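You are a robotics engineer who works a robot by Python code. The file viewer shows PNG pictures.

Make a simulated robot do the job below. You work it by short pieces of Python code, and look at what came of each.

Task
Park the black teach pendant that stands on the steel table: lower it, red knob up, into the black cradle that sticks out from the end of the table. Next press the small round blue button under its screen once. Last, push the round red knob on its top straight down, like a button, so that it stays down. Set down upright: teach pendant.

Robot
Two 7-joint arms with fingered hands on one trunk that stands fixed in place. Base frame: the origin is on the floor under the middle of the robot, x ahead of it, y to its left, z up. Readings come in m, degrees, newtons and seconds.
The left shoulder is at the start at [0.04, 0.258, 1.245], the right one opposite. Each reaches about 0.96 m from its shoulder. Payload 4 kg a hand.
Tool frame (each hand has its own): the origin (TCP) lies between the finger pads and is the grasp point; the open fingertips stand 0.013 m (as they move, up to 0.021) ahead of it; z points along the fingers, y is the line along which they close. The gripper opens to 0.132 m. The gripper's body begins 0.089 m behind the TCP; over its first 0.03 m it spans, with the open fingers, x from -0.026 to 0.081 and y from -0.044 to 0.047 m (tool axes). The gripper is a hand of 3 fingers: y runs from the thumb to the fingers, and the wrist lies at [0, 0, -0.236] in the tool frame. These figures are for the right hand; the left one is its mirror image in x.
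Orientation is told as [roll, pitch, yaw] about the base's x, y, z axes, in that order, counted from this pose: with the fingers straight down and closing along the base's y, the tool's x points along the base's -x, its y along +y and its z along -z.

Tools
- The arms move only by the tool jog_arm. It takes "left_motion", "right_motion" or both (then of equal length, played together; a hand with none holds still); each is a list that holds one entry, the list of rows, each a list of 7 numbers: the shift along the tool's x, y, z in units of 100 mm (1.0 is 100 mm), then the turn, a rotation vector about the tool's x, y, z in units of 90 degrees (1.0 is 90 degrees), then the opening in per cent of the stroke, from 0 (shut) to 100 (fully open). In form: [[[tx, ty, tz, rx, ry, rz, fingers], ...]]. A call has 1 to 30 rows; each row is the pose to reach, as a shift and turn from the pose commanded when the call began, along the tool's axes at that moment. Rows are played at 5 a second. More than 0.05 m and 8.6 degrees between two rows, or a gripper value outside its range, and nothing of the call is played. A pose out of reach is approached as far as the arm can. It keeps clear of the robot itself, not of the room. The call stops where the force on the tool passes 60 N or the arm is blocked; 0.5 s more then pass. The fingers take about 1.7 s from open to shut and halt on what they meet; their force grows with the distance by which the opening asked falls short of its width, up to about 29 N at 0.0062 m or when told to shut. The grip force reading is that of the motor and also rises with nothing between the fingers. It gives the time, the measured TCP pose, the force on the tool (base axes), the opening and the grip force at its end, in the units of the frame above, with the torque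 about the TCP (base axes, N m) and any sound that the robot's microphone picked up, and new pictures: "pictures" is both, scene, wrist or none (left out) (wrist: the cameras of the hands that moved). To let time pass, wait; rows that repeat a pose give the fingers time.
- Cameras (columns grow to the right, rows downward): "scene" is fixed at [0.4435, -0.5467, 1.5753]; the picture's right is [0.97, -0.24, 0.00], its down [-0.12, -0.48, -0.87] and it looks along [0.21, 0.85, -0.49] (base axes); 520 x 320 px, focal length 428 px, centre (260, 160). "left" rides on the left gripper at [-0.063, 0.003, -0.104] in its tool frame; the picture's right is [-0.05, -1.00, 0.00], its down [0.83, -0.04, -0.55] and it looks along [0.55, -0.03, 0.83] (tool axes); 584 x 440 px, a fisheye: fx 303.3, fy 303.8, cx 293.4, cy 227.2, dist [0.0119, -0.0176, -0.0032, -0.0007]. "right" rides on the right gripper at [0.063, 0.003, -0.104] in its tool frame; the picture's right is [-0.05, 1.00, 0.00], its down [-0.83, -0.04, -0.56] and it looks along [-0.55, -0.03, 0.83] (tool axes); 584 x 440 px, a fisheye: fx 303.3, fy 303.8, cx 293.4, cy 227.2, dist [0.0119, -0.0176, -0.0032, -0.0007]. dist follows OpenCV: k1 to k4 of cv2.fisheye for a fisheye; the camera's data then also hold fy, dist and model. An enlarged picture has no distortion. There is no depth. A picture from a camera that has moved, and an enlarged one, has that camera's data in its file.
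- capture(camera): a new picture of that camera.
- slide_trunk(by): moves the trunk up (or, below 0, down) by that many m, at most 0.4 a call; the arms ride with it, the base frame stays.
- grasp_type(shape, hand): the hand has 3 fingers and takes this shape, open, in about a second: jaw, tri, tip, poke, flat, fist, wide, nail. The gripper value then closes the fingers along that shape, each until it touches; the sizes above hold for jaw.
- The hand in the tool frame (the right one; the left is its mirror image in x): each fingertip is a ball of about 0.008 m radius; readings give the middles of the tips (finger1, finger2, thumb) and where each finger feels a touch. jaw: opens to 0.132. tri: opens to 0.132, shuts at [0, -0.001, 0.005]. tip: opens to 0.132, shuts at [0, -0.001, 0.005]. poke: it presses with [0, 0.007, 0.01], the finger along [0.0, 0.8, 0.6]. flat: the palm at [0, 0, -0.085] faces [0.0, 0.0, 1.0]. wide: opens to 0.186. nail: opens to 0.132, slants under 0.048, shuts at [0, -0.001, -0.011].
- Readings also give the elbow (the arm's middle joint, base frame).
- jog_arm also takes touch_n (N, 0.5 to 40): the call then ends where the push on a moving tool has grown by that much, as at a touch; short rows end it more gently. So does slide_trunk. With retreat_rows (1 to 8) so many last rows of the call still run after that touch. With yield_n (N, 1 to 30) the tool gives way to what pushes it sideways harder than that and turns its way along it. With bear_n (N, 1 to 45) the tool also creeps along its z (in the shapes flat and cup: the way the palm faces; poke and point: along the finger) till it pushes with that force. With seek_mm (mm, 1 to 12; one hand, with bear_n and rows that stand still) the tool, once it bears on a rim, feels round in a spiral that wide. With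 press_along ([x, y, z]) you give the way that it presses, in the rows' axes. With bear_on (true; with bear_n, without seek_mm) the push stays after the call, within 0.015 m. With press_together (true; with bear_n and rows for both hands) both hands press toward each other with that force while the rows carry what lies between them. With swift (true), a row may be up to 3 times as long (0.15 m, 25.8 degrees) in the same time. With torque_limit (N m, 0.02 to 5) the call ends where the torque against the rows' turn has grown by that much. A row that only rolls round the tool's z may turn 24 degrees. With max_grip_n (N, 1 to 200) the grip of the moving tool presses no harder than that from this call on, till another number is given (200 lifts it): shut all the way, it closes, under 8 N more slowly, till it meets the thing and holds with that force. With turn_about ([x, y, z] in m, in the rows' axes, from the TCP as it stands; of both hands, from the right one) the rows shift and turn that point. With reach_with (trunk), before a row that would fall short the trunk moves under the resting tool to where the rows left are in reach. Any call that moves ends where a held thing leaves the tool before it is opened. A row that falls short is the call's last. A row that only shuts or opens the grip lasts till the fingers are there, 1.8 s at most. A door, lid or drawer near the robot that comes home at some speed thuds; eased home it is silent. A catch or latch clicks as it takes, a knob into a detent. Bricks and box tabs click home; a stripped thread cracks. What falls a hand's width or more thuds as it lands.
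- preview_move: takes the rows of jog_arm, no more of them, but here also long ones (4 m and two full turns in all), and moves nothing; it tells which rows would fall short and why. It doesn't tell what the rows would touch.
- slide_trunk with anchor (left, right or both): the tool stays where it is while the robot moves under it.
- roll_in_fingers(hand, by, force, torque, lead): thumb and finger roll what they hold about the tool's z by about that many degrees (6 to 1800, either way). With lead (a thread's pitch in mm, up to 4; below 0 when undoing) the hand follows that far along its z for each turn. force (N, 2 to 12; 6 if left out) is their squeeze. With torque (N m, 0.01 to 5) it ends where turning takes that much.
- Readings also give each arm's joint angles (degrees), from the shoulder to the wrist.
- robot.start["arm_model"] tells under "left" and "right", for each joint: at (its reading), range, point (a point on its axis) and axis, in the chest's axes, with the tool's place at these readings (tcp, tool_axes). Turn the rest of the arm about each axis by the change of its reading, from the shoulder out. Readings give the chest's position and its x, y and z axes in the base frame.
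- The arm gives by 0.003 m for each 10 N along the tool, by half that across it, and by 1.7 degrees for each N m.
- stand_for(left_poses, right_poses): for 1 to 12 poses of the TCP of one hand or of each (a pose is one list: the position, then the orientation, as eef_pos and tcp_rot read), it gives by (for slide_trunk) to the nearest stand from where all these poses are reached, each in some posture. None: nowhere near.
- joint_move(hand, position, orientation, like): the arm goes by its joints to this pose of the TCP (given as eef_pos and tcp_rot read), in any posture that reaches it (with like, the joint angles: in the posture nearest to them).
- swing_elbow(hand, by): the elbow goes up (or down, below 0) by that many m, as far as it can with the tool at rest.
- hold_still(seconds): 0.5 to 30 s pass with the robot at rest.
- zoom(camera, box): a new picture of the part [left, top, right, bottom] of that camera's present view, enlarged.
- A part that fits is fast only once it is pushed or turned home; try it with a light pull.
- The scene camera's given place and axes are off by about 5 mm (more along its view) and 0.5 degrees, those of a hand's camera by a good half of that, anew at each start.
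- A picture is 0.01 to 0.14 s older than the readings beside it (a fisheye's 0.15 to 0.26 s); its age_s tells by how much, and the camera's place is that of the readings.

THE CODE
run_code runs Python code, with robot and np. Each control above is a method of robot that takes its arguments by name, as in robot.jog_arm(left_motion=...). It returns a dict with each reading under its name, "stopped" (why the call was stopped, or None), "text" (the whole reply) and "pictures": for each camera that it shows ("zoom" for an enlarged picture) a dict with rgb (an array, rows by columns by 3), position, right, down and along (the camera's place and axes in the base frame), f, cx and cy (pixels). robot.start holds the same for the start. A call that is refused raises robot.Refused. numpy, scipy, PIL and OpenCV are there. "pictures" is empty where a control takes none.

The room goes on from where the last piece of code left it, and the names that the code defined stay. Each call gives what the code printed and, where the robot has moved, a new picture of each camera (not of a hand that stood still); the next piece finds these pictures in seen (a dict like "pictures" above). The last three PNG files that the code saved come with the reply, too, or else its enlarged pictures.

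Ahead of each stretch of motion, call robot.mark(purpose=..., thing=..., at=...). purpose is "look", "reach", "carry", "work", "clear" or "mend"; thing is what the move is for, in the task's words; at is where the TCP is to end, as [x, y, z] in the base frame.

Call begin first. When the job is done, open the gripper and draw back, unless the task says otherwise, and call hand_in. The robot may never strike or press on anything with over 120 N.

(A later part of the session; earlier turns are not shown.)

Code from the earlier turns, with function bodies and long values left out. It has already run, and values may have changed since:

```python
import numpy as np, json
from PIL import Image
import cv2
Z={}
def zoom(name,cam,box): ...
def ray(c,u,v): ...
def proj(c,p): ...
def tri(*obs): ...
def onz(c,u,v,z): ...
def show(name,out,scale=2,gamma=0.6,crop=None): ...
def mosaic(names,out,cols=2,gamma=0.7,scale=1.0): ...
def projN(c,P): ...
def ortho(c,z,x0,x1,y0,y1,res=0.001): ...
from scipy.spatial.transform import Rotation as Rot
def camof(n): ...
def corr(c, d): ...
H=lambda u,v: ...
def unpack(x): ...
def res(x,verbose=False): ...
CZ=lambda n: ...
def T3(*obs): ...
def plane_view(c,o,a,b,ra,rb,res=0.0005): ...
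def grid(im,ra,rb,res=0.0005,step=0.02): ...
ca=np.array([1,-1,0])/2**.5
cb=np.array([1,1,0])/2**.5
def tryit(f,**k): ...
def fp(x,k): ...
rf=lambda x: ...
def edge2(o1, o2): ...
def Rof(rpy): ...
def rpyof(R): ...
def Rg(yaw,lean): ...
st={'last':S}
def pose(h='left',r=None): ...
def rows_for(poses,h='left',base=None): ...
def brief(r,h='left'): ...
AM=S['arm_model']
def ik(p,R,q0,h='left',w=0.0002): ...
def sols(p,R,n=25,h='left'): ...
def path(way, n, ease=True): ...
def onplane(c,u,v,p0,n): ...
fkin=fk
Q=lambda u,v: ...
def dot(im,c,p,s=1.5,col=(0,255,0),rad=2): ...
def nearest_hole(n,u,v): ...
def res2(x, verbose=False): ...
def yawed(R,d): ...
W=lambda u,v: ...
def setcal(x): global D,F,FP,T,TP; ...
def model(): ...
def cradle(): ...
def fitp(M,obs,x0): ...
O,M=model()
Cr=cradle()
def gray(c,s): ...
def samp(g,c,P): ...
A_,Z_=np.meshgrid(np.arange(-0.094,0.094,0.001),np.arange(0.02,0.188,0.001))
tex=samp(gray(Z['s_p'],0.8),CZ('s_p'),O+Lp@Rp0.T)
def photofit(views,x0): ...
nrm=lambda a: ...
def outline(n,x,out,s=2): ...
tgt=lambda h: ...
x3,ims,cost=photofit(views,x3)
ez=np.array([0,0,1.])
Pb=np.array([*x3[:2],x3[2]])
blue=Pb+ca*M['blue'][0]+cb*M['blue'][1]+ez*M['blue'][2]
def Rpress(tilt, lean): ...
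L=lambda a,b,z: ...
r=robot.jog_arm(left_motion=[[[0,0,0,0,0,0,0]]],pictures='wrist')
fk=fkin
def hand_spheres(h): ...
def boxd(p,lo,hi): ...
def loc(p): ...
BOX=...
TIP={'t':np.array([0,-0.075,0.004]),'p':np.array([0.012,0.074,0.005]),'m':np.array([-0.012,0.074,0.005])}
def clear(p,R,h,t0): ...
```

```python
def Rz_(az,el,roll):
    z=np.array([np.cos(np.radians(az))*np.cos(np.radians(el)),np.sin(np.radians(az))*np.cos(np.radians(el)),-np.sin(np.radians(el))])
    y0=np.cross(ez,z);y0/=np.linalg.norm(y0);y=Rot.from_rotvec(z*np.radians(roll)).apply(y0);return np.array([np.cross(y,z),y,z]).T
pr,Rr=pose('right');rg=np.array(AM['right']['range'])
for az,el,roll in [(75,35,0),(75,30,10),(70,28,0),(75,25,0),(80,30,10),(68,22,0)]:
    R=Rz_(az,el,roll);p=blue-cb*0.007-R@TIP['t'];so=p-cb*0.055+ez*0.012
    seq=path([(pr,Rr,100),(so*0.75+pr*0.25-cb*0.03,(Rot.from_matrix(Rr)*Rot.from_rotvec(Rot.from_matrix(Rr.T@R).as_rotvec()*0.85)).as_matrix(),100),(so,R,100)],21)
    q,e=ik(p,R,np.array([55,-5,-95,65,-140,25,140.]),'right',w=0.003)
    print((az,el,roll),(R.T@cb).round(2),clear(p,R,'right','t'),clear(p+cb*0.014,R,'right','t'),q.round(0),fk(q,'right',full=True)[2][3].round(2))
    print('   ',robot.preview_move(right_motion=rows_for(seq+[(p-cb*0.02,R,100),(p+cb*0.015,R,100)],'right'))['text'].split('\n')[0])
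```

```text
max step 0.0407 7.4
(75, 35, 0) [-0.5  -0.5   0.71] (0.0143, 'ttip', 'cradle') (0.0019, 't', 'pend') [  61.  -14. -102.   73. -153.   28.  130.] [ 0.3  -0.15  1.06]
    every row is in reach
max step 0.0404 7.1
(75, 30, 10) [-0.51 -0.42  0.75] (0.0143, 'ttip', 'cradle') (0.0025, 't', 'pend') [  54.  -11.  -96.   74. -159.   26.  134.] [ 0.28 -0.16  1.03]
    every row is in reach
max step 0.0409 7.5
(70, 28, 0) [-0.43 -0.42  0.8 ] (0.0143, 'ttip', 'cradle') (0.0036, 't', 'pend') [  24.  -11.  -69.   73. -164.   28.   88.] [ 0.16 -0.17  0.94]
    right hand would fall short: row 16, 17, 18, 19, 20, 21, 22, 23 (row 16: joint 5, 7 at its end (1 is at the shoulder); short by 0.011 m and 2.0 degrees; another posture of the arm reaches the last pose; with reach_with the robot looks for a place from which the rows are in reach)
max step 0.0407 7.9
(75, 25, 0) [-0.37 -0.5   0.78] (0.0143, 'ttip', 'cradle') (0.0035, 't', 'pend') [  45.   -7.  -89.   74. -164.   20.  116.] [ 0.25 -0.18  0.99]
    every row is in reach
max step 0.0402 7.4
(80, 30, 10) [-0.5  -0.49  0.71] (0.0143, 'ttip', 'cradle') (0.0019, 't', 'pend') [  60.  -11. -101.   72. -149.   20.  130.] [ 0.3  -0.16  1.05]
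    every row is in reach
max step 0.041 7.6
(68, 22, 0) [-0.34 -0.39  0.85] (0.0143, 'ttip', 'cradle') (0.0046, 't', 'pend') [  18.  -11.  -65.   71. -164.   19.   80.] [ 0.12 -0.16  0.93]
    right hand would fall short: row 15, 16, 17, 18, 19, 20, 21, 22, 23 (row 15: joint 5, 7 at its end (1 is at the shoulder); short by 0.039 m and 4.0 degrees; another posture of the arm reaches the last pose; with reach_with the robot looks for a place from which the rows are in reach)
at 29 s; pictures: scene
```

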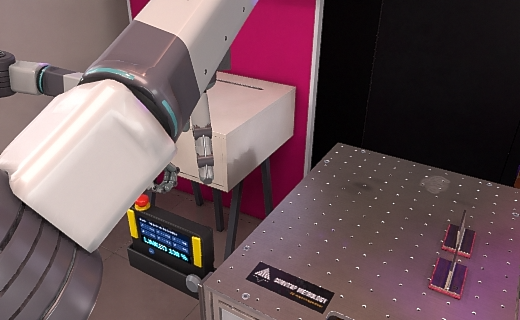

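```python
zoom('s10','scene',[120,205,220,300]);zoom('r10','right',[400,30,510,125])
mm=(Z_>0.088)
x4,ims,cost=photofit([('s10',gray(Z['s10'],1.1),mm),('r10',gray(Z['r10'],1.1),mm)],x3);d=x4[:3]-Cr;print(x4.round(4),'rel',np.round([d@ca,d@cb,d[2]],4),cost)
blue=x4[:3]+Rot.from_euler('xyz',x4[3:],degrees=True).apply(M['blue']);print('blue',blue.round(4))
RB=Rz_(78,30,5);pB=blue-cb*0.008-RB@TIP['t'];so=pB-cb*0.05+ez*0.010
seq=path([(pr,Rr,100),(so*0.75+pr*0.25-cb*0.02,(Rot.from_matrix(Rr)*Rot.from_rotvec(Rot.from_matrix(Rr.T@RB).as_rotvec()*0.85)).as_matrix(),100),(so,RB,100)],21)
pl,Rl=pose();LS=[(pl+Rl@c_,r_) for c_,r_,t in hand_spheres('left')]
for p,R,g in seq[::2]:
    dl=min(np.linalg.norm(p+R@c_-w)-r_-rw for c_,r_,t in hand_spheres('right') for w,rw in LS)
    print(p.round(3),clear(p,R,'right','x'),round(dl,3))
print(robot.preview_move(right_motion=rows_for(seq+[(pB,RB,100),(pB+cb*0.018,RB,100)],'right'))['text'])
Image.fromarray(cv2.resize(np.hstack([np.dstack([nrm(tex),nrm(i),nrm(i)])[::-1] for i in ims]),None,fx=3,fy=3)).save('c.png')
```

```text
s10 {'position': [0.4435, -0.5467, 1.5753], 'right': [0.9701, -0.2426, 0.0], 'down': [-0.1188, -0.4753, -0.8718], 'along': [0.2115, 0.8458, -0.4899], 'f': 1440.7, 'cx': 563.2, 'cy': -151.6, 'age_s': 0.092, 'rgb': (320, 520, 3)}
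r10 {'position': [0.4262, -0.0284, 1.4201], 'right': [0.0518, 0.9987, -0.0015], 'down': [0.8317, -0.0423, 0.5536], 'along': [0.5528, -0.03, -0.8328], 'f': 828.9, 'cx': -316.1, 'cy': 852.1, 'age_s': 0.175, 'rgb': (584, 584, 3)}
[ 4.36000e-01  3.63600e-01  7.19500e-01 -1.58800e-01  2.77000e-02
 -4.45255e+01] rel [-0.0005  0.0024 -0.0542] 1570.4832064699658
blue [0.3837 0.381  0.7965]
max step 0.0402 7.5
[ 0.485 -0.026  1.305] (0.4103, 'mtip', 'table') 0.323
[ 4.640e-01 -1.000e-03  1.267e+00] (0.3796, 'mtip', 'table') 0.284
[0.431 0.039 1.207] (0.3246, 'ttip', 'table') 0.227
[0.401 0.082 1.147] (0.2574, 'ttip', 'table') 0.183
[0.372 0.127 1.087] (0.1922, 'ttip', 'table') 0.161
[0.346 0.173 1.028] (0.1338, 'ttip', 'table') 0.119
[0.322 0.22  0.969] (0.1092, 'ttip', 'table') 0.104
[0.3   0.269 0.91 ] (0.1019, 'ttip', 'pend') 0.082
[0.283 0.313 0.86 ] (0.0767, 'ttip', 'pend') 0.094
[0.274 0.343 0.828] (0.06, 'ttip', 'pend') 0.113
[0.27  0.355 0.814] (0.0476, 'ttip', 'cradle') 0.118
every row is in reach
right fingertips at the last pose, as now bent (base frame): [[0.243, 0.42, 0.8], [0.247, 0.431, 0.821], [0.389, 0.387, 0.8]]
at 29 s; pictures: scene, c.png
```

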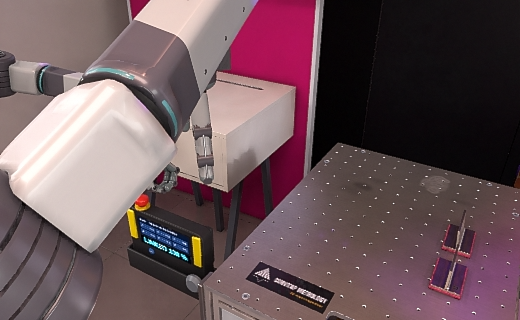

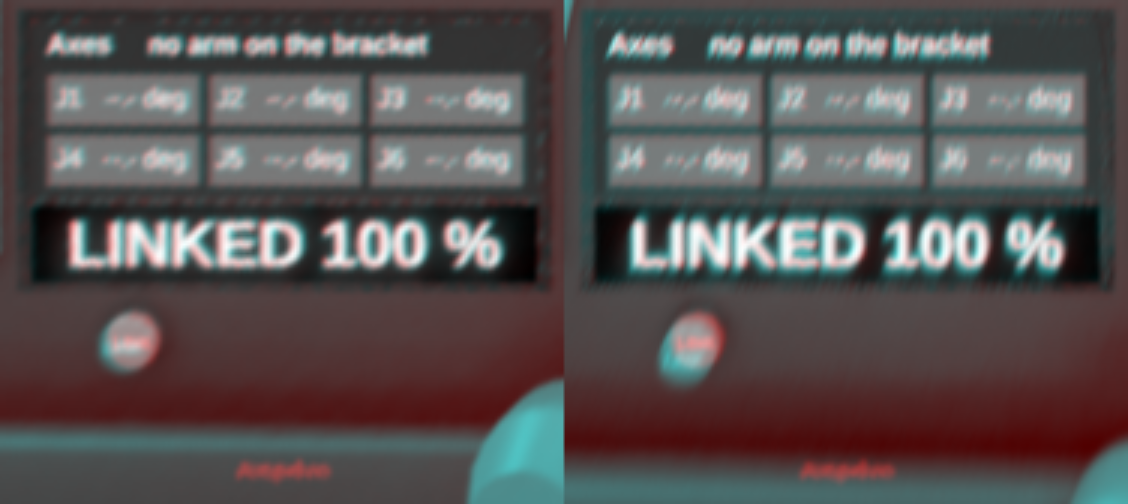

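```python
robot.mark(purpose='reach',thing='small round blue button',at=pB.round(4).tolist())
r=robot.jog_arm(right_motion=rows_for(seq,'right'));st['last']=r;brief(r,'right');print(r['left_eef_pos'],r['left_ft_force'],so)
```

```text
stopped: None | t 33.8
  eef_pos [0.2674, 0.3545, 0.816]
  tcp_rot [8.4, -59.4, 68.0]
  ft_force [0.1, 0.5, -0.2]
  ft_torque [0.01, 0.01, -0.01]
  opening 0.1321
  gripper_force 0.0
  fingertips [[0.0118, 0.075, 0.0053], [-0.0118, 0.0744, 0.0048], [0.0004, -0.0752, 0.0045]]
  joint angles [53.8, -3.0, -97.2, 88.3, -162.9, 30.7, 132.0]
  elbow [0.2946, -0.2092, 1.0222]
  chest [0.0026, 0.0038, 1.2499]
  * right joints allow a turn about the tool's z of [100.0, -310.0]
[0.4283, 0.3698, 0.97] [-1.2, 0.0, 0.0] [0.26951778 0.35530056 0.81416392]
at 34 s; pictures: scene, right
```

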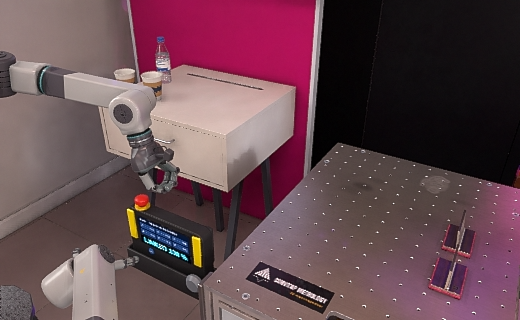

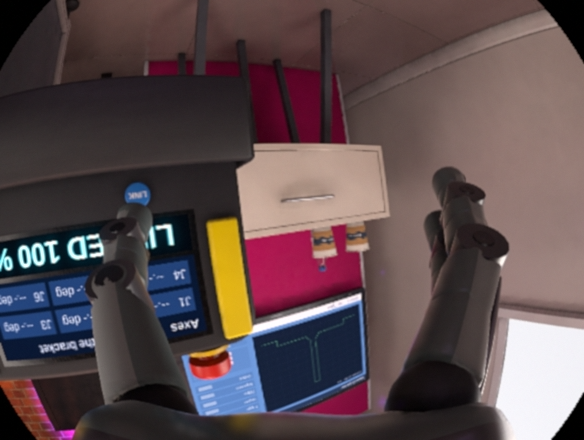

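```python
zoom('r11','right',[90,160,190,260]);zoom('s11','scene',[105,230,192,283])
pr,Rr=pose('right');tipw=pr+Rr@np.array(st['last']['right_fingertips'][2])
for n,o,s in(('r11','a.png',1.5),('s11','b.png',2)):
    c=CZ(n);im=(255*(c['rgb']/255.)**0.6).astype(np.uint8);im=cv2.resize(im,None,fx=s,fy=s,interpolation=cv2.INTER_CUBIC)
    dist=(tipw-c['position'])@c['along'];dot(im,c,tipw,s,col=(255,255,0),rad=int(0.008*c['f']/dist*s));dot(im,c,blue,s,rad=4);Image.fromarray(im).save(o)
    print(n,proj(c,tipw)*s,proj(c,blue)*s,'nominal',proj(Z[n],tipw)*s,proj(Z[n],blue)*s)
print(tipw,blue)
```

```text
r11 {'position': [0.2341, 0.2384, 0.8157], 'right': [-0.9534, 0.2772, 0.1192], 'down': [0.0984, -0.0881, 0.9913], 'along': [0.2853, 0.9568, 0.0567], 'f': 1286.6, 'cx': 1040.2, 'cy': 380.9, 'age_s': 0.193, 'rgb': (584, 584, 3)}
s11 {'position': [0.4435, -0.5467, 1.5753], 'right': [0.9701, -0.2426, 0.0], 'down': [-0.1188, -0.4753, -0.8718], 'along': [0.2115, 0.8458, -0.4899], 'f': 2556.4, 'cx': 926.4, 'cy': -416.8, 'age_s': 0.111, 'rgb': (320, 520, 3)}
r11 [417.61127292 457.46842249] [414.10610556 378.38070855] nominal [418.81361622 476.38179456] [418.00349193 388.38458425]
s11 [348.08365864 377.31893613] [552.09826725 256.08070977] nominal [394.88230716 372.78482498] [597.93156299 252.9810868 ]
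[0.34066802 0.33900914 0.80779754] [0.38365259 0.38097019 0.79650298]
at 34 s; pictures: a.png, b.png
```

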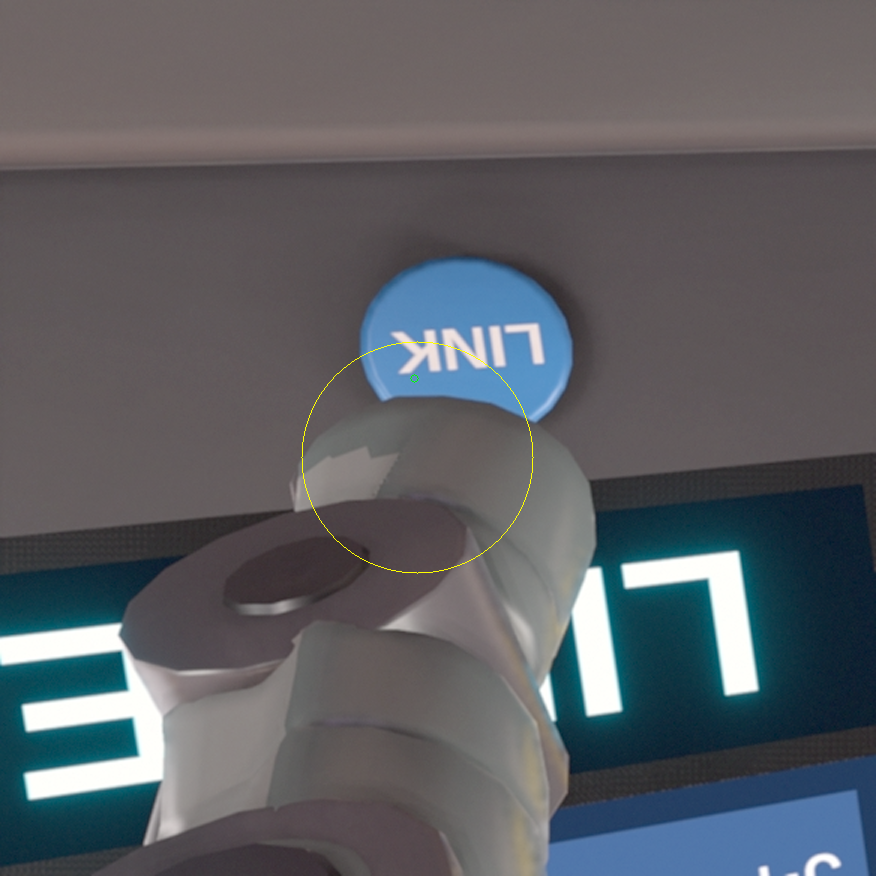

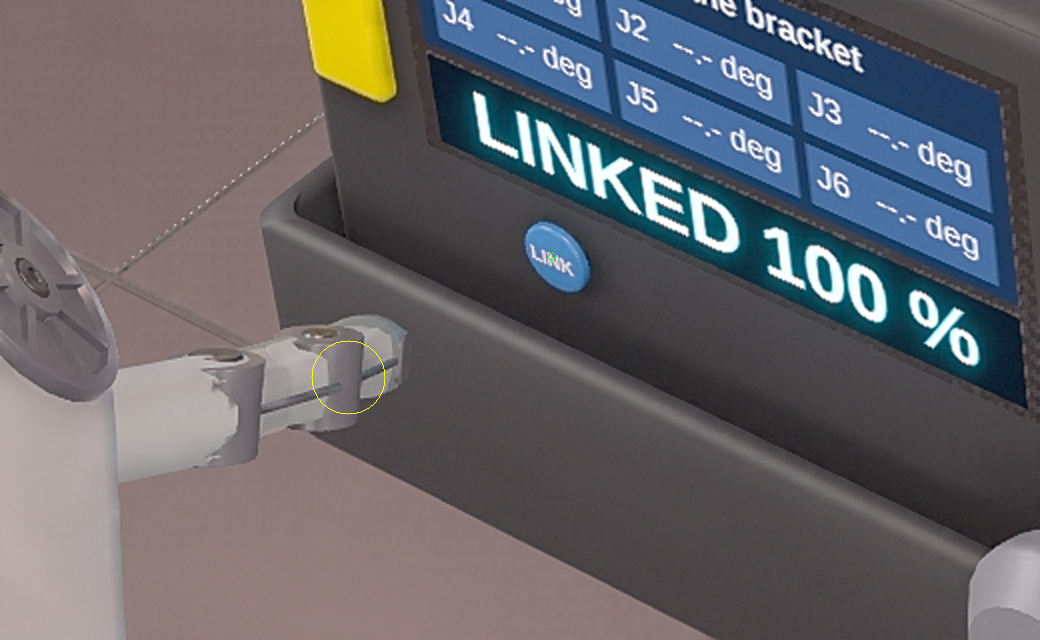

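```python
for nm,cam in(('corr',CZ),('nominal',lambda n:Z[n]),('mixed',lambda n:CZ(n) if n[0]=='s' else Z[n])):
    b_,e1=tri((cam('r11'),*Q(468,347)),(cam('s11'),*H(553,260)));t_,e2=tri((cam('r11'),*Q(462,515)),(cam('s11'),*H(372,355)))
    f=lambda v:np.round([v@ca,v@cb,v[2]],4)
    print(nm,b_,e1,t_,e2,'button-visual tip',f(b_-t_),'button-reading tip',f(b_-tipw),'visual tip in tool',(Rr.T@(t_-pr)).round(4))
c=Z['r11'];o,d=ray(c,*Q(468,347));w=np.linalg.norm(ray(c,*Q(468,257))[1]-ray(c,*Q(468,437))[1]);print('angular dia',w)
```

```text
corr [0.3829 0.3858 0.7927] [0.0012, 0.0012] [0.3449 0.3443 0.8105] [0.0019, 0.0019] button-visual tip [-0.0025  0.0562 -0.0178] button-reading tip [-0.0032  0.0629 -0.0151] visual tip in tool [-0.0052 -0.0777  0.0084]
nominal [0.3746 0.3802 0.7951] [0.0019, 0.0019] [0.3372 0.3399 0.8116] [0.0013, 0.0013] button-visual tip [-0.0021  0.0549 -0.0165] button-reading tip [-0.0051  0.0531 -0.0127] visual tip in tool [-0.0026 -0.0713  0.0027]
mixed [0.383  0.3859 0.7921] [0.0008, 0.0008] [0.3451 0.3449 0.8094] [0.0014, 0.0014] button-visual tip [-0.0022  0.0558 -0.0173] button-reading tip [-0.0032  0.0631 -0.0157] visual tip in tool [-0.0046 -0.0779  0.0095]
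angular dia 0.08028586420673552
at 34 s; pictures: none, as the robot has not moved
```

```python
pr,Rr=pose('right')
dv=-ca*0.0025+cb*0.039-ez*0.0165
seq=[(pr+cb*(dv@cb)*s+(dv-cb*(dv@cb))*t,Rr,100) for s,t in((0.25,0.35),(0.6,0.78),(0.87,0.97),(1,1))]
print(robot.preview_move(right_motion=rows_for(seq+[(pr+dv+cb*0.025,Rr,100)],'right'))['text'])
r=robot.jog_arm(right_motion=rows_for(seq,'right'));st['last']=r;brief(r,'right');print(pr+dv)
zoom('r12','right',[90,160,190,260]);zoom('s12','scene',[105,230,192,283]);show('r12','a.png',1.5,0.6);show('s12','b.png',2,0.6)
```

```text
every row is in reach
right fingertips at the last pose, as now bent (base frame): [[0.238, 0.419, 0.794], [0.243, 0.43, 0.815], [0.384, 0.386, 0.793]]
stopped: None | t 34.9
  eef_pos [0.2939, 0.3839, 0.8016]
  tcp_rot [8.5, -59.6, 68.1]
  ft_force [0.4, 0.2, -0.3]
  ft_torque [0.02, -0.01, -0.01]
  opening 0.1321
  gripper_force 0.1
  fingertips [[0.0118, 0.075, 0.0053], [-0.0118, 0.0744, 0.0048], [0.0004, -0.0752, 0.0045]]
  joint angles [53.6, -8.1, -96.6, 76.9, -157.2, 24.9, 125.9]
  elbow [0.2856, -0.1776, 1.0266]
  chest [0.0027, 0.0041, 1.2499]
  * right joints allow a turn about the tool's z of [80.0, -320.0]
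[0.2932094  0.38384493 0.7995    ]
r12 {'position': [0.2602, 0.2675, 0.8014], 'right': [-0.9536, 0.2759, 0.1203], 'down': [0.0992, -0.0893, 0.991], 'along': [0.2842, 0.957, 0.0578], 'f': 1286.6, 'cx': 1040.2, 'cy': 380.9, 'age_s': 0.199, 'rgb': (584, 584, 3)}
s12 {'position': [0.4435, -0.5467, 1.5753], 'right': [0.9701, -0.2426, 0.0], 'down': [-0.1188, -0.4753, -0.8718], 'along': [0.2115, 0.8458, -0.4899], 'f': 2556.4, 'cx': 926.4, 'cy': -416.8, 'age_s': 0.083, 'rgb': (320, 520, 3)}
at 35 s; pictures: scene, right, a.png, b.png
```

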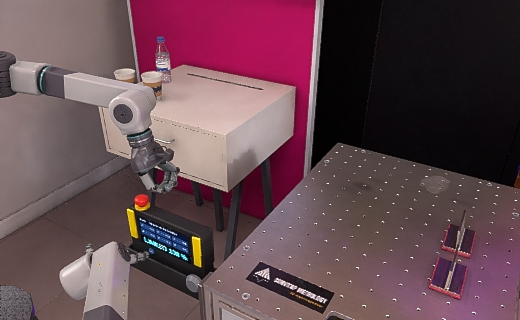

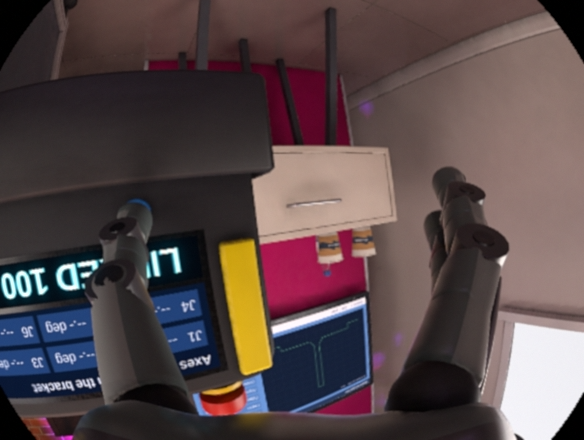

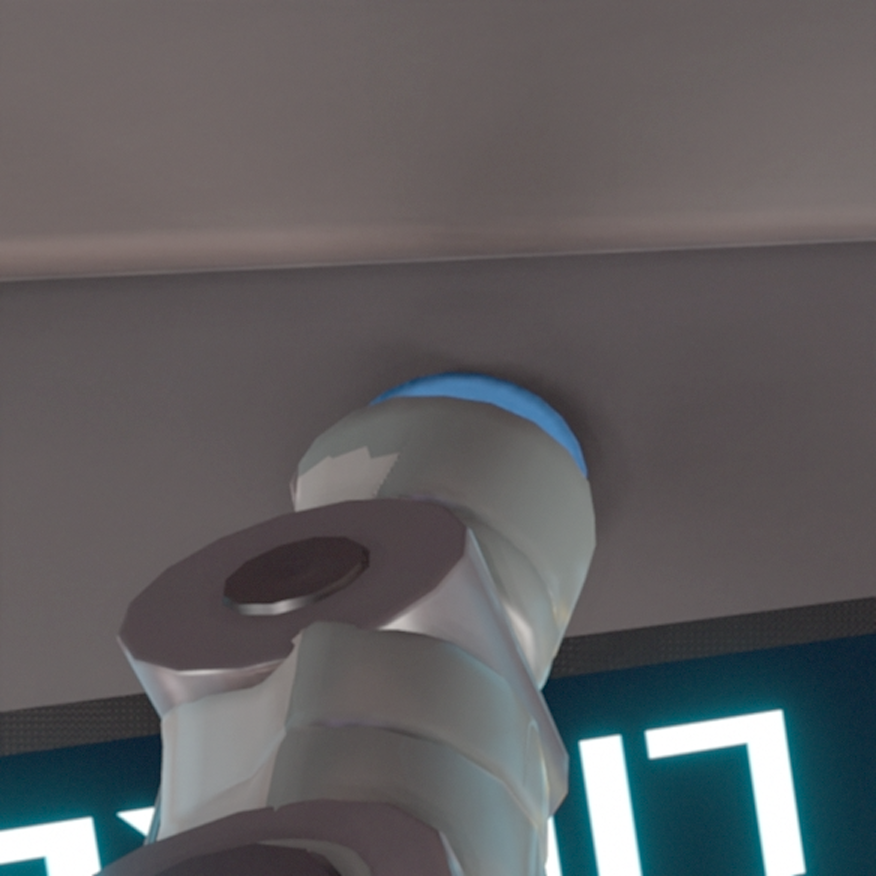

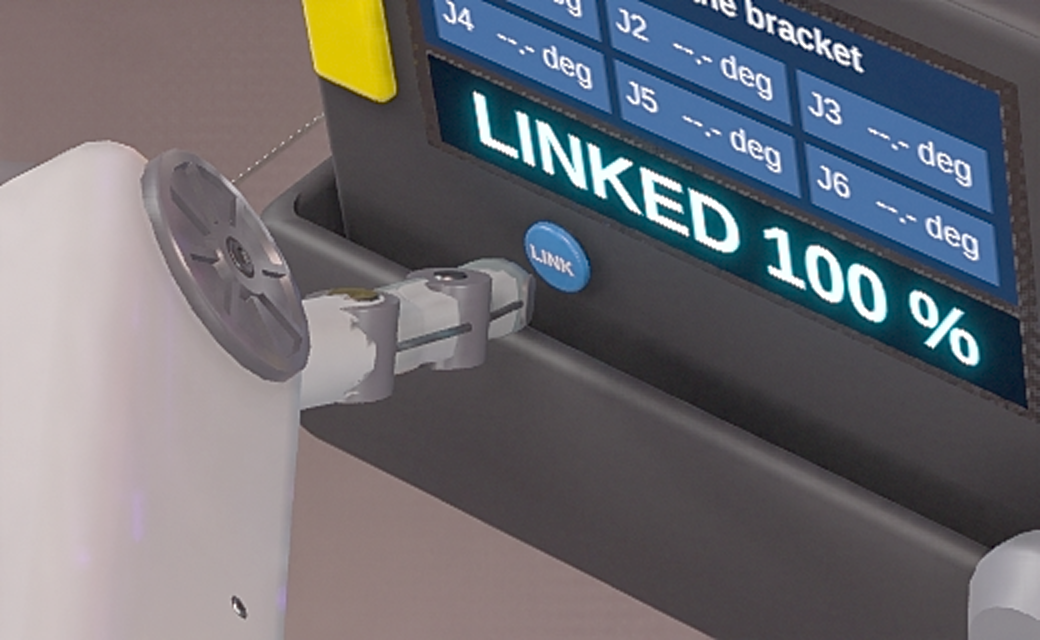

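```python
pr,Rr=pose('right')
robot.mark(purpose='work',thing='small round blue button',at=(pr+cb*0.02).round(4).tolist())
bs=[0.004,0.007]+list(np.arange(0.009,0.0315,0.002))
seq=[(pr+cb*b-ez*min(0.0018,b*0.3),Rr,100) for b in bs]+[(pr-cb*0.010,Rr,100),(pr-cb*0.022,Rr,100)]
r=robot.jog_arm(right_motion=rows_for(seq,'right'),touch_n=7,retreat_rows=2);st['last']=r;brief(r,'right');print((pose('right')[0]-pr)@cb)
zoom('r13','right',[0,120,280,400]);zoom('s13','scene',[110,190,220,290]);show('r13','a.png',1.5,0.7);show('s13','b.png',2,0.6)
```

```text
stopped: None | t 37.8
  eef_pos [0.2652, 0.3568, 0.8016]
  tcp_rot [8.3, -59.4, 68.1]
  ft_force [0.1, -0.6, 1.2]
  ft_torque [-0.01, -0.03, 0.0]
  opening 0.132
  gripper_force 0.0
  fingertips [[0.0118, 0.075, 0.0053], [-0.0118, 0.0744, 0.0048], [0.0004, -0.0752, 0.0045]]
  joint angles [46.8, -2.0, -92.9, 85.9, -161.7, 29.3, 122.3]
  elbow [0.2619, -0.2131, 0.9928]
  chest [0.0024, 0.0039, 1.25]
  * right joints allow a turn about the tool's z of [100.0, -300.0]
  * a touch in row 7; it went on from row 15 
  * heard click
-0.03945655839020936
r13 {'position': [0.2322, 0.2381, 0.8005], 'right': [-0.9536, 0.2764, 0.1193], 'down': [0.098, -0.0895, 0.9912], 'along': [0.2846, 0.9569, 0.0583], 'f': 213.7, 'cx': 458.1, 'cy': 125.5, 'age_s': 0.186, 'rgb': (584, 584, 3)}
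s13 {'position': [0.4435, -0.5467, 1.5753], 'right': [0.9701, -0.2426, 0.0], 'down': [-0.1188, -0.4753, -0.8718], 'along': [0.2115, 0.8458, -0.4899], 'f': 1368.6, 'cx': 564.0, 'cy': -96.0, 'age_s': 0.104, 'rgb': (320, 520, 3)}
at 38 s; pictures: scene, right, a.png, b.png
```

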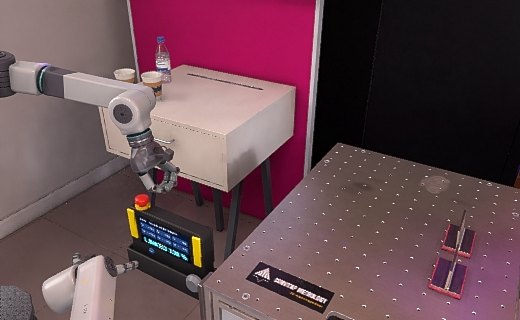

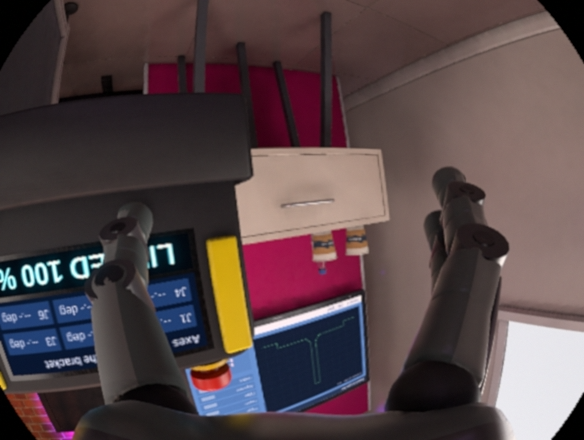

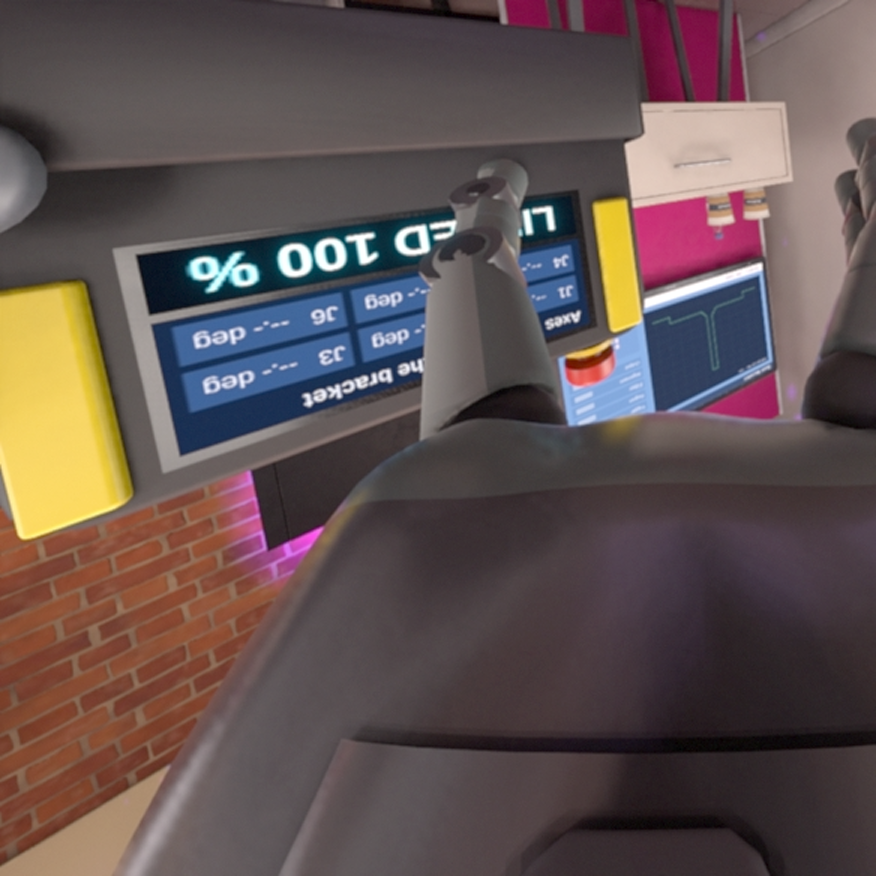

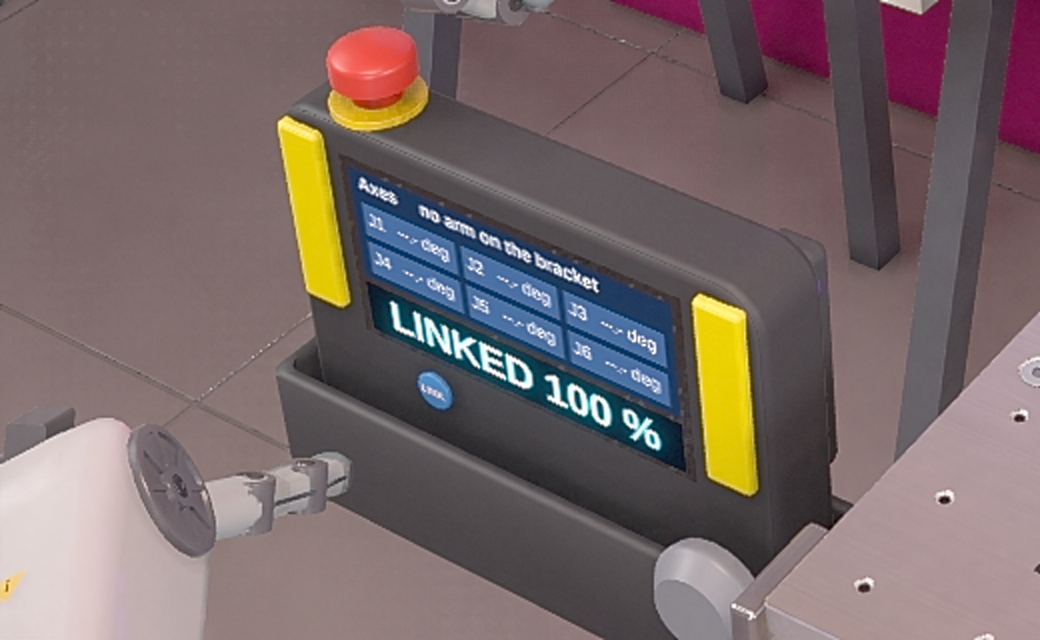

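```python
pr,Rr=pose('right')
pe=pr+np.array([0.005,-0.085,0.075]);Re=Rz_(80,36,10)
seq=path([(pr,Rr,100),(pe,Re,100)],6)
pv=robot.preview_move(right_motion=rows_for(seq,'right'))['text'];print(pv)
if pv.startswith('every row'):
    robot.mark(purpose='clear',thing='small round blue button',at=pe.round(4).tolist())
    r=robot.jog_arm(right_motion=rows_for(seq,'right'));st['last']=r;brief(r,'right')
    zoom('l14','left',[235,265,335,365]);zoom('s14','scene',[115,165,202,218]);show('l14','a.png',1.5,0.7);show('s14','b.png',2,0.7)
```

```text
max step 0.0236 1.5
every row is in reach
right fingertips at the last pose, as now bent (base frame): [[0.197, 0.288, 0.874], [0.204, 0.301, 0.893], [0.342, 0.253, 0.862]]
stopped: None | t 39.5
  eef_pos [0.2709, 0.27, 0.8753]
  tcp_rot [13.9, -53.1, 63.2]
  ft_force [0.6, 0.9, 0.6]
  ft_torque [0.01, 0.0, 0.01]
  opening 0.132
  gripper_force 0.0
  fingertips [[0.0118, 0.075, 0.0053], [-0.0118, 0.0744, 0.0048], [0.0004, -0.0752, 0.0045]]
  joint angles [56.3, 10.8, -90.5, 106.4, -146.8, 40.9, 122.3]
  elbow [0.3038, -0.2916, 1.0359]
  chest [0.0026, 0.0034, 1.25]
  * right joints allow a turn about the tool's z of [110.0, -360.0]
l14 {'position': [0.4528, 0.3484, 1.0867], 'right': [-0.6684, -0.7437, -0.0058], 'down': [-0.7093, 0.6351, 0.3058], 'along': [-0.2238, 0.2086, -0.9521], 'f': 1586.4, 'cx': 340.3, 'cy': -198.6, 'age_s': 0.177, 'rgb': (584, 584, 3)}
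s14 {'position': [0.4435, -0.5467, 1.5753], 'right': [0.9701, -0.2426, 0.0], 'down': [-0.1188, -0.4753, -0.8718], 'along': [0.2115, 0.8458, -0.4899], 'f': 2556.4, 'cx': 866.7, 'cy': -28.3, 'age_s': 0.112, 'rgb': (320, 520, 3)}
at 39 s; pictures: scene, right, a.png, b.png
```

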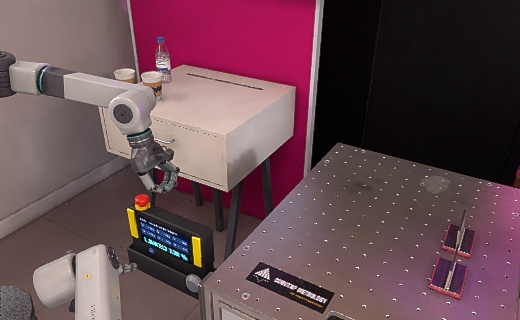

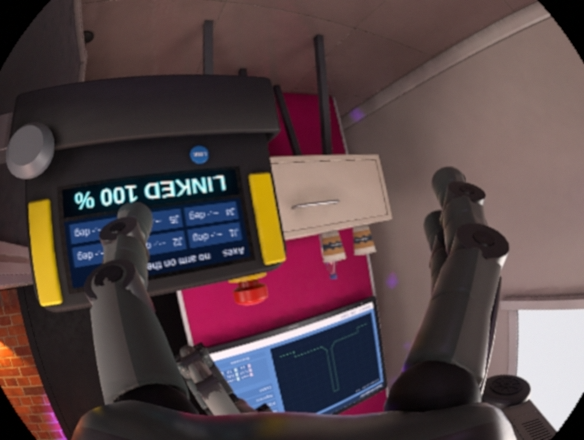

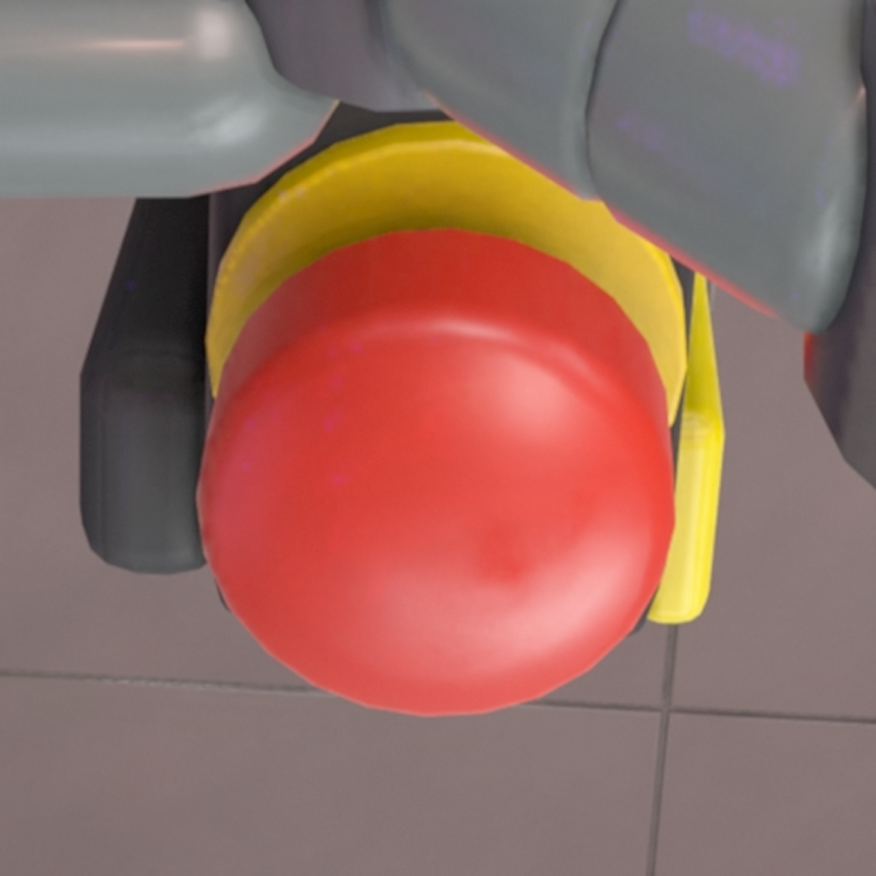

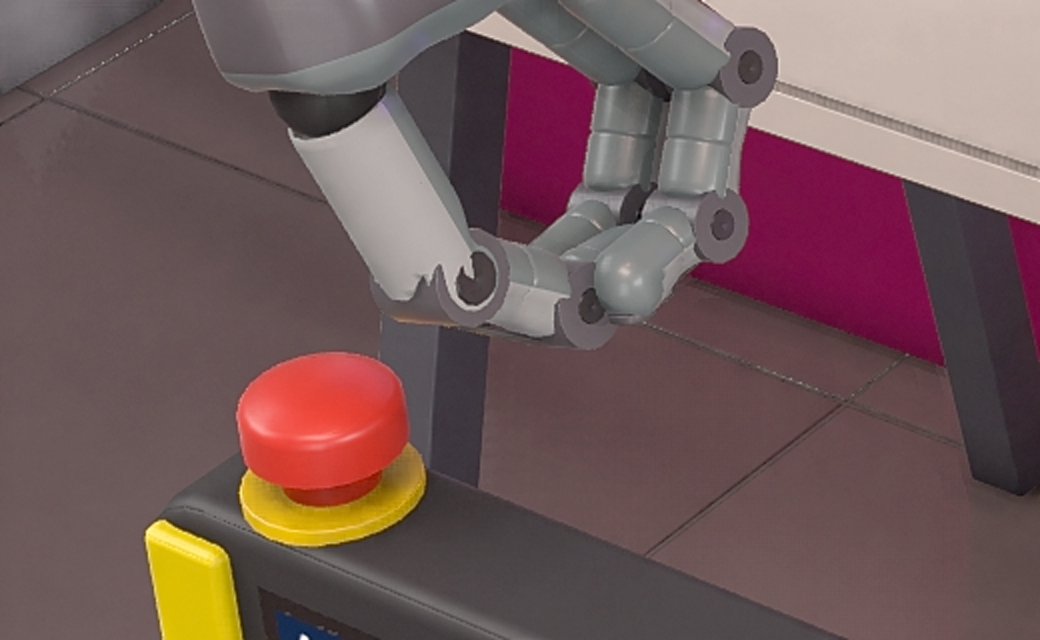

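```python
zoom('r14','right',[215,255,285,325]);show('r14','c.png',1.2,0.7)
K,e=T3(('l14',*Q(436,512)),('s14',*H(323,398)));print(K,e,loc(K),'right sees at',proj(CZ('r14'),K)*1.2)
pl,Rl=pose()
RK=Rg(-45,0);cp=np.array([0,0.013,-0.008])
pK=K+ez*0.002-RK@cp;hov=pK+ez*0.012
seq=path([(pl,Rl,0),((pl+hov)/2+ez*0.006,Rg(-45,7),0),(hov,RK,0)],6)
pv=robot.preview_move(left_motion=rows_for(seq+[(pK-ez*0.02,RK,0)]))['text'];print(pv,hov)
if pv.startswith('every row'):
    robot.mark(purpose='reach',thing='round red knob',at=pK.round(4).tolist())
    r=robot.jog_arm(left_motion=rows_for(seq));st['last']=r;brief(r)
    zoom('r15','right',[200,255,300,355]);zoom('s15','scene',[100,165,187,218]);show('r15','a.png',1.5,0.6);show('s15','b.png',2,0.7)
```

```text
r14 {'position': [0.2374, 0.1544, 0.8865], 'right': [-0.938, 0.2936, 0.1845], 'down': [0.1893, -0.0123, 0.9818], 'along': [0.2906, 0.9558, -0.0441], 'f': 2178.6, 'cx': 620.3, 'cy': -179.3, 'age_s': 0.194, 'rgb': (584, 584, 3)}
[0.3778 0.4265 0.9413] [0.0009, 0.0009] [-0.08698409  0.00420644  0.9413    ] right sees at [343.24354726 437.24661831]
max step 0.0179 3.4
every row is in reach
left fingertips at the last pose, as now bent (base frame): [[0.389, 0.419, 0.934], [0.372, 0.436, 0.934], [0.388, 0.436, 0.93]] [0.36860761 0.41730761 0.9473    ]
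stopped: None | t 41.1
  eef_pos [0.369, 0.4167, 0.9458]
  tcp_rot [-0.2, -0.1, -45.1]
  ft_force [0.7, -0.2, -0.2]
  ft_torque [-0.02, 0.0, 0.02]
  opening 0.0003
  gripper_force 0.1
  fingertips [[-0.0115, 0.0162, -0.0207], [0.0116, 0.0167, -0.02], [-0.0005, 0.0261, -0.0163]]
  joint angles [85.4, 94.0, -90.3, 118.6, -94.3, 80.8, -110.3]
  elbow [0.0485, 0.6009, 1.2463]
  chest [0.0025, 0.0034, 1.25]
  * left joints allow a turn about the tool's z of [60.0, -280.0]
r15 {'position': [0.2371, 0.1542, 0.8865], 'right': [-0.9382, 0.2929, 0.1843], 'down': [0.189, -0.0126, 0.9819], 'along': [0.29, 0.9561, -0.0435], 'f': 1574.9, 'cx': 540.2, 'cy': -144.4, 'age_s': 0.186, 'rgb': (584, 584, 3)}
s15 {'position': [0.4435, -0.5467, 1.5753], 'right': [0.9701, -0.2426, 0.0], 'down': [-0.1188, -0.4753, -0.8718], 'along': [0.2115, 0.8458, -0.4899], 'f': 2556.4, 'cx': 956.3, 'cy': -28.3, 'age_s': 0.103, 'rgb': (320, 520, 3)}
at 41 s; pictures: scene, left, c.png, a.png, b.png
```

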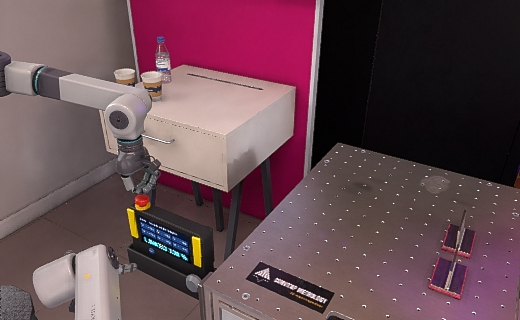

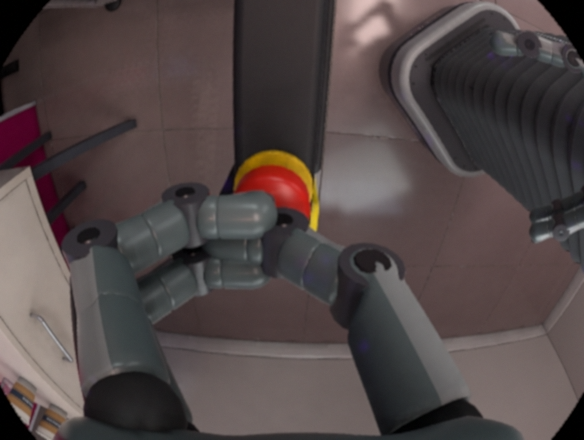

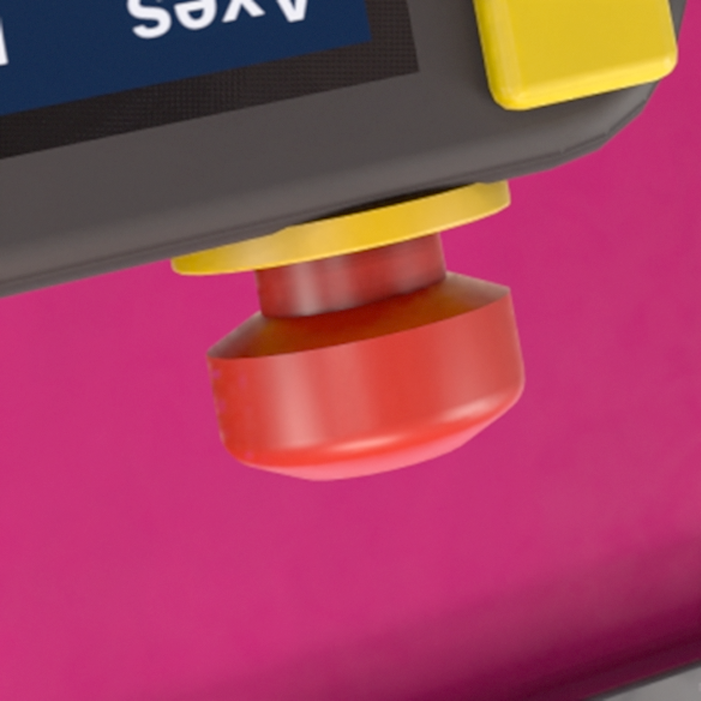

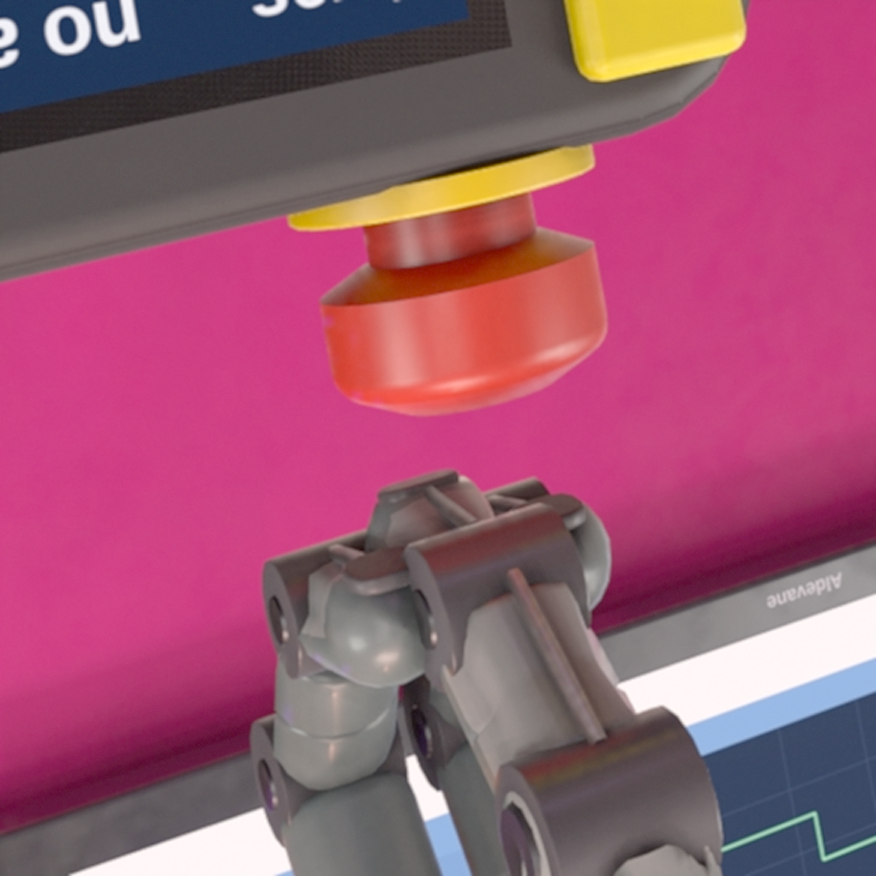

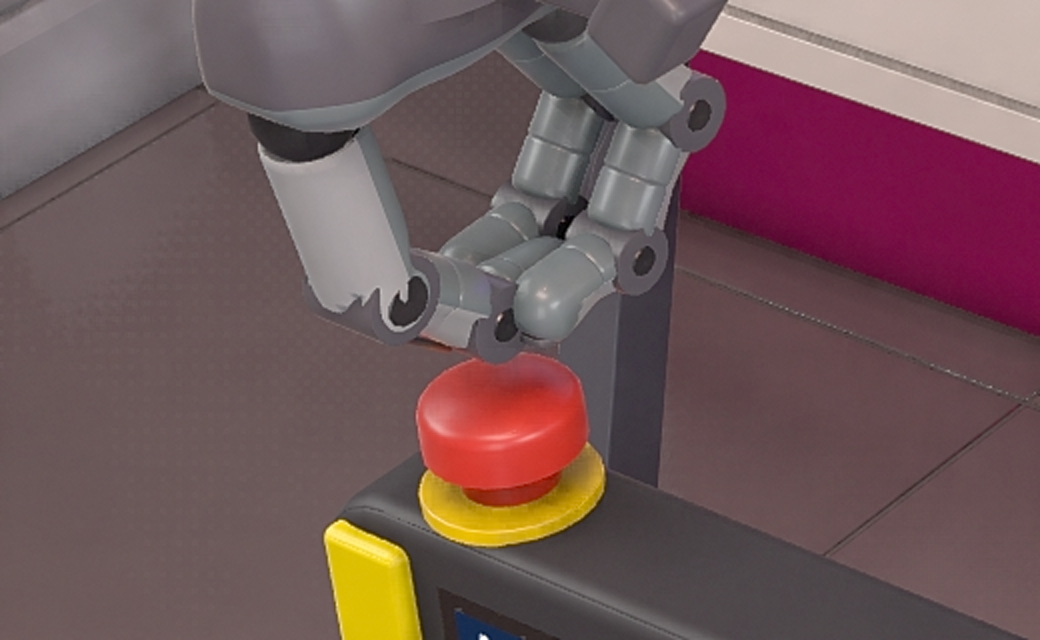

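```python
pl,Rl=pose();pH=pl.copy()
robot.mark(purpose='work',thing='round red knob',at=(pl-ez*0.018).round(4).tolist())
ds=[0.004,0.008]+list(np.arange(0.0105,0.031,0.0025))
r=robot.jog_arm(left_motion=rows_for([(pl-ez*d,Rl,0) for d in ds]),touch_n=25);st['last']=r;brief(r);print('down',pl[2]-pose()[0][2])
zoom('r16','right',[200,255,300,355]);zoom('s16','scene',[100,165,187,218]);show('r16','a.png',1.5,0.6);show('s16','b.png',2,0.7)
```

```text
stopped: stopped in row 11 (left hand): the force on the tool changed by as much as was asked; the commanded pose now lies on the row's line, as far along as the tool got | t 44.1
  eef_pos [0.3708, 0.4174, 0.928]
  tcp_rot [0.7, -0.3, -45.1]
  ft_force [1.8, 0.6, 5.5]
  ft_torque [0.05, -0.03, -0.01]
  opening 0.0003
  gripper_force 0.1
  fingertips [[-0.0122, 0.0138, -0.0197], [0.0122, 0.0149, -0.0185], [0.0002, 0.0242, -0.0161]]
  joint angles [83.2, 93.7, -90.9, 118.3, -96.1, 77.7, -109.8]
  elbow [0.0488, 0.5994, 1.2467]
  chest [0.0025, 0.0033, 1.2499]
  * left_touch [None, None, [-0.0005, 0.0052, -0.0097]]
  * left joints allow a turn about the tool's z of [60.0, -280.0]
  * heard click
  * stopped in row 11 (left hand) the force on the tool changed by as much as was asked; the commanded pose now lies on the row's line, as far along as the tool got
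down 0.017799999999999927
r16 {'position': [0.2374, 0.1541, 0.8866], 'right': [-0.9381, 0.2934, 0.1841], 'down': [0.1887, -0.0128, 0.9819], 'along': [0.2905, 0.9559, -0.0433], 'f': 1574.9, 'cx': 540.2, 'cy': -144.4, 'age_s': 0.18, 'rgb': (584, 584, 3)}
s16 {'position': [0.4435, -0.5467, 1.5753], 'right': [0.9701, -0.2426, 0.0], 'down': [-0.1188, -0.4753, -0.8718], 'along': [0.2115, 0.8458, -0.4899], 'f': 2556.4, 'cx': 956.3, 'cy': -28.3, 'age_s': 0.098, 'rgb': (320, 520, 3)}
at 44 s; pictures: scene, left, a.png, b.png
```

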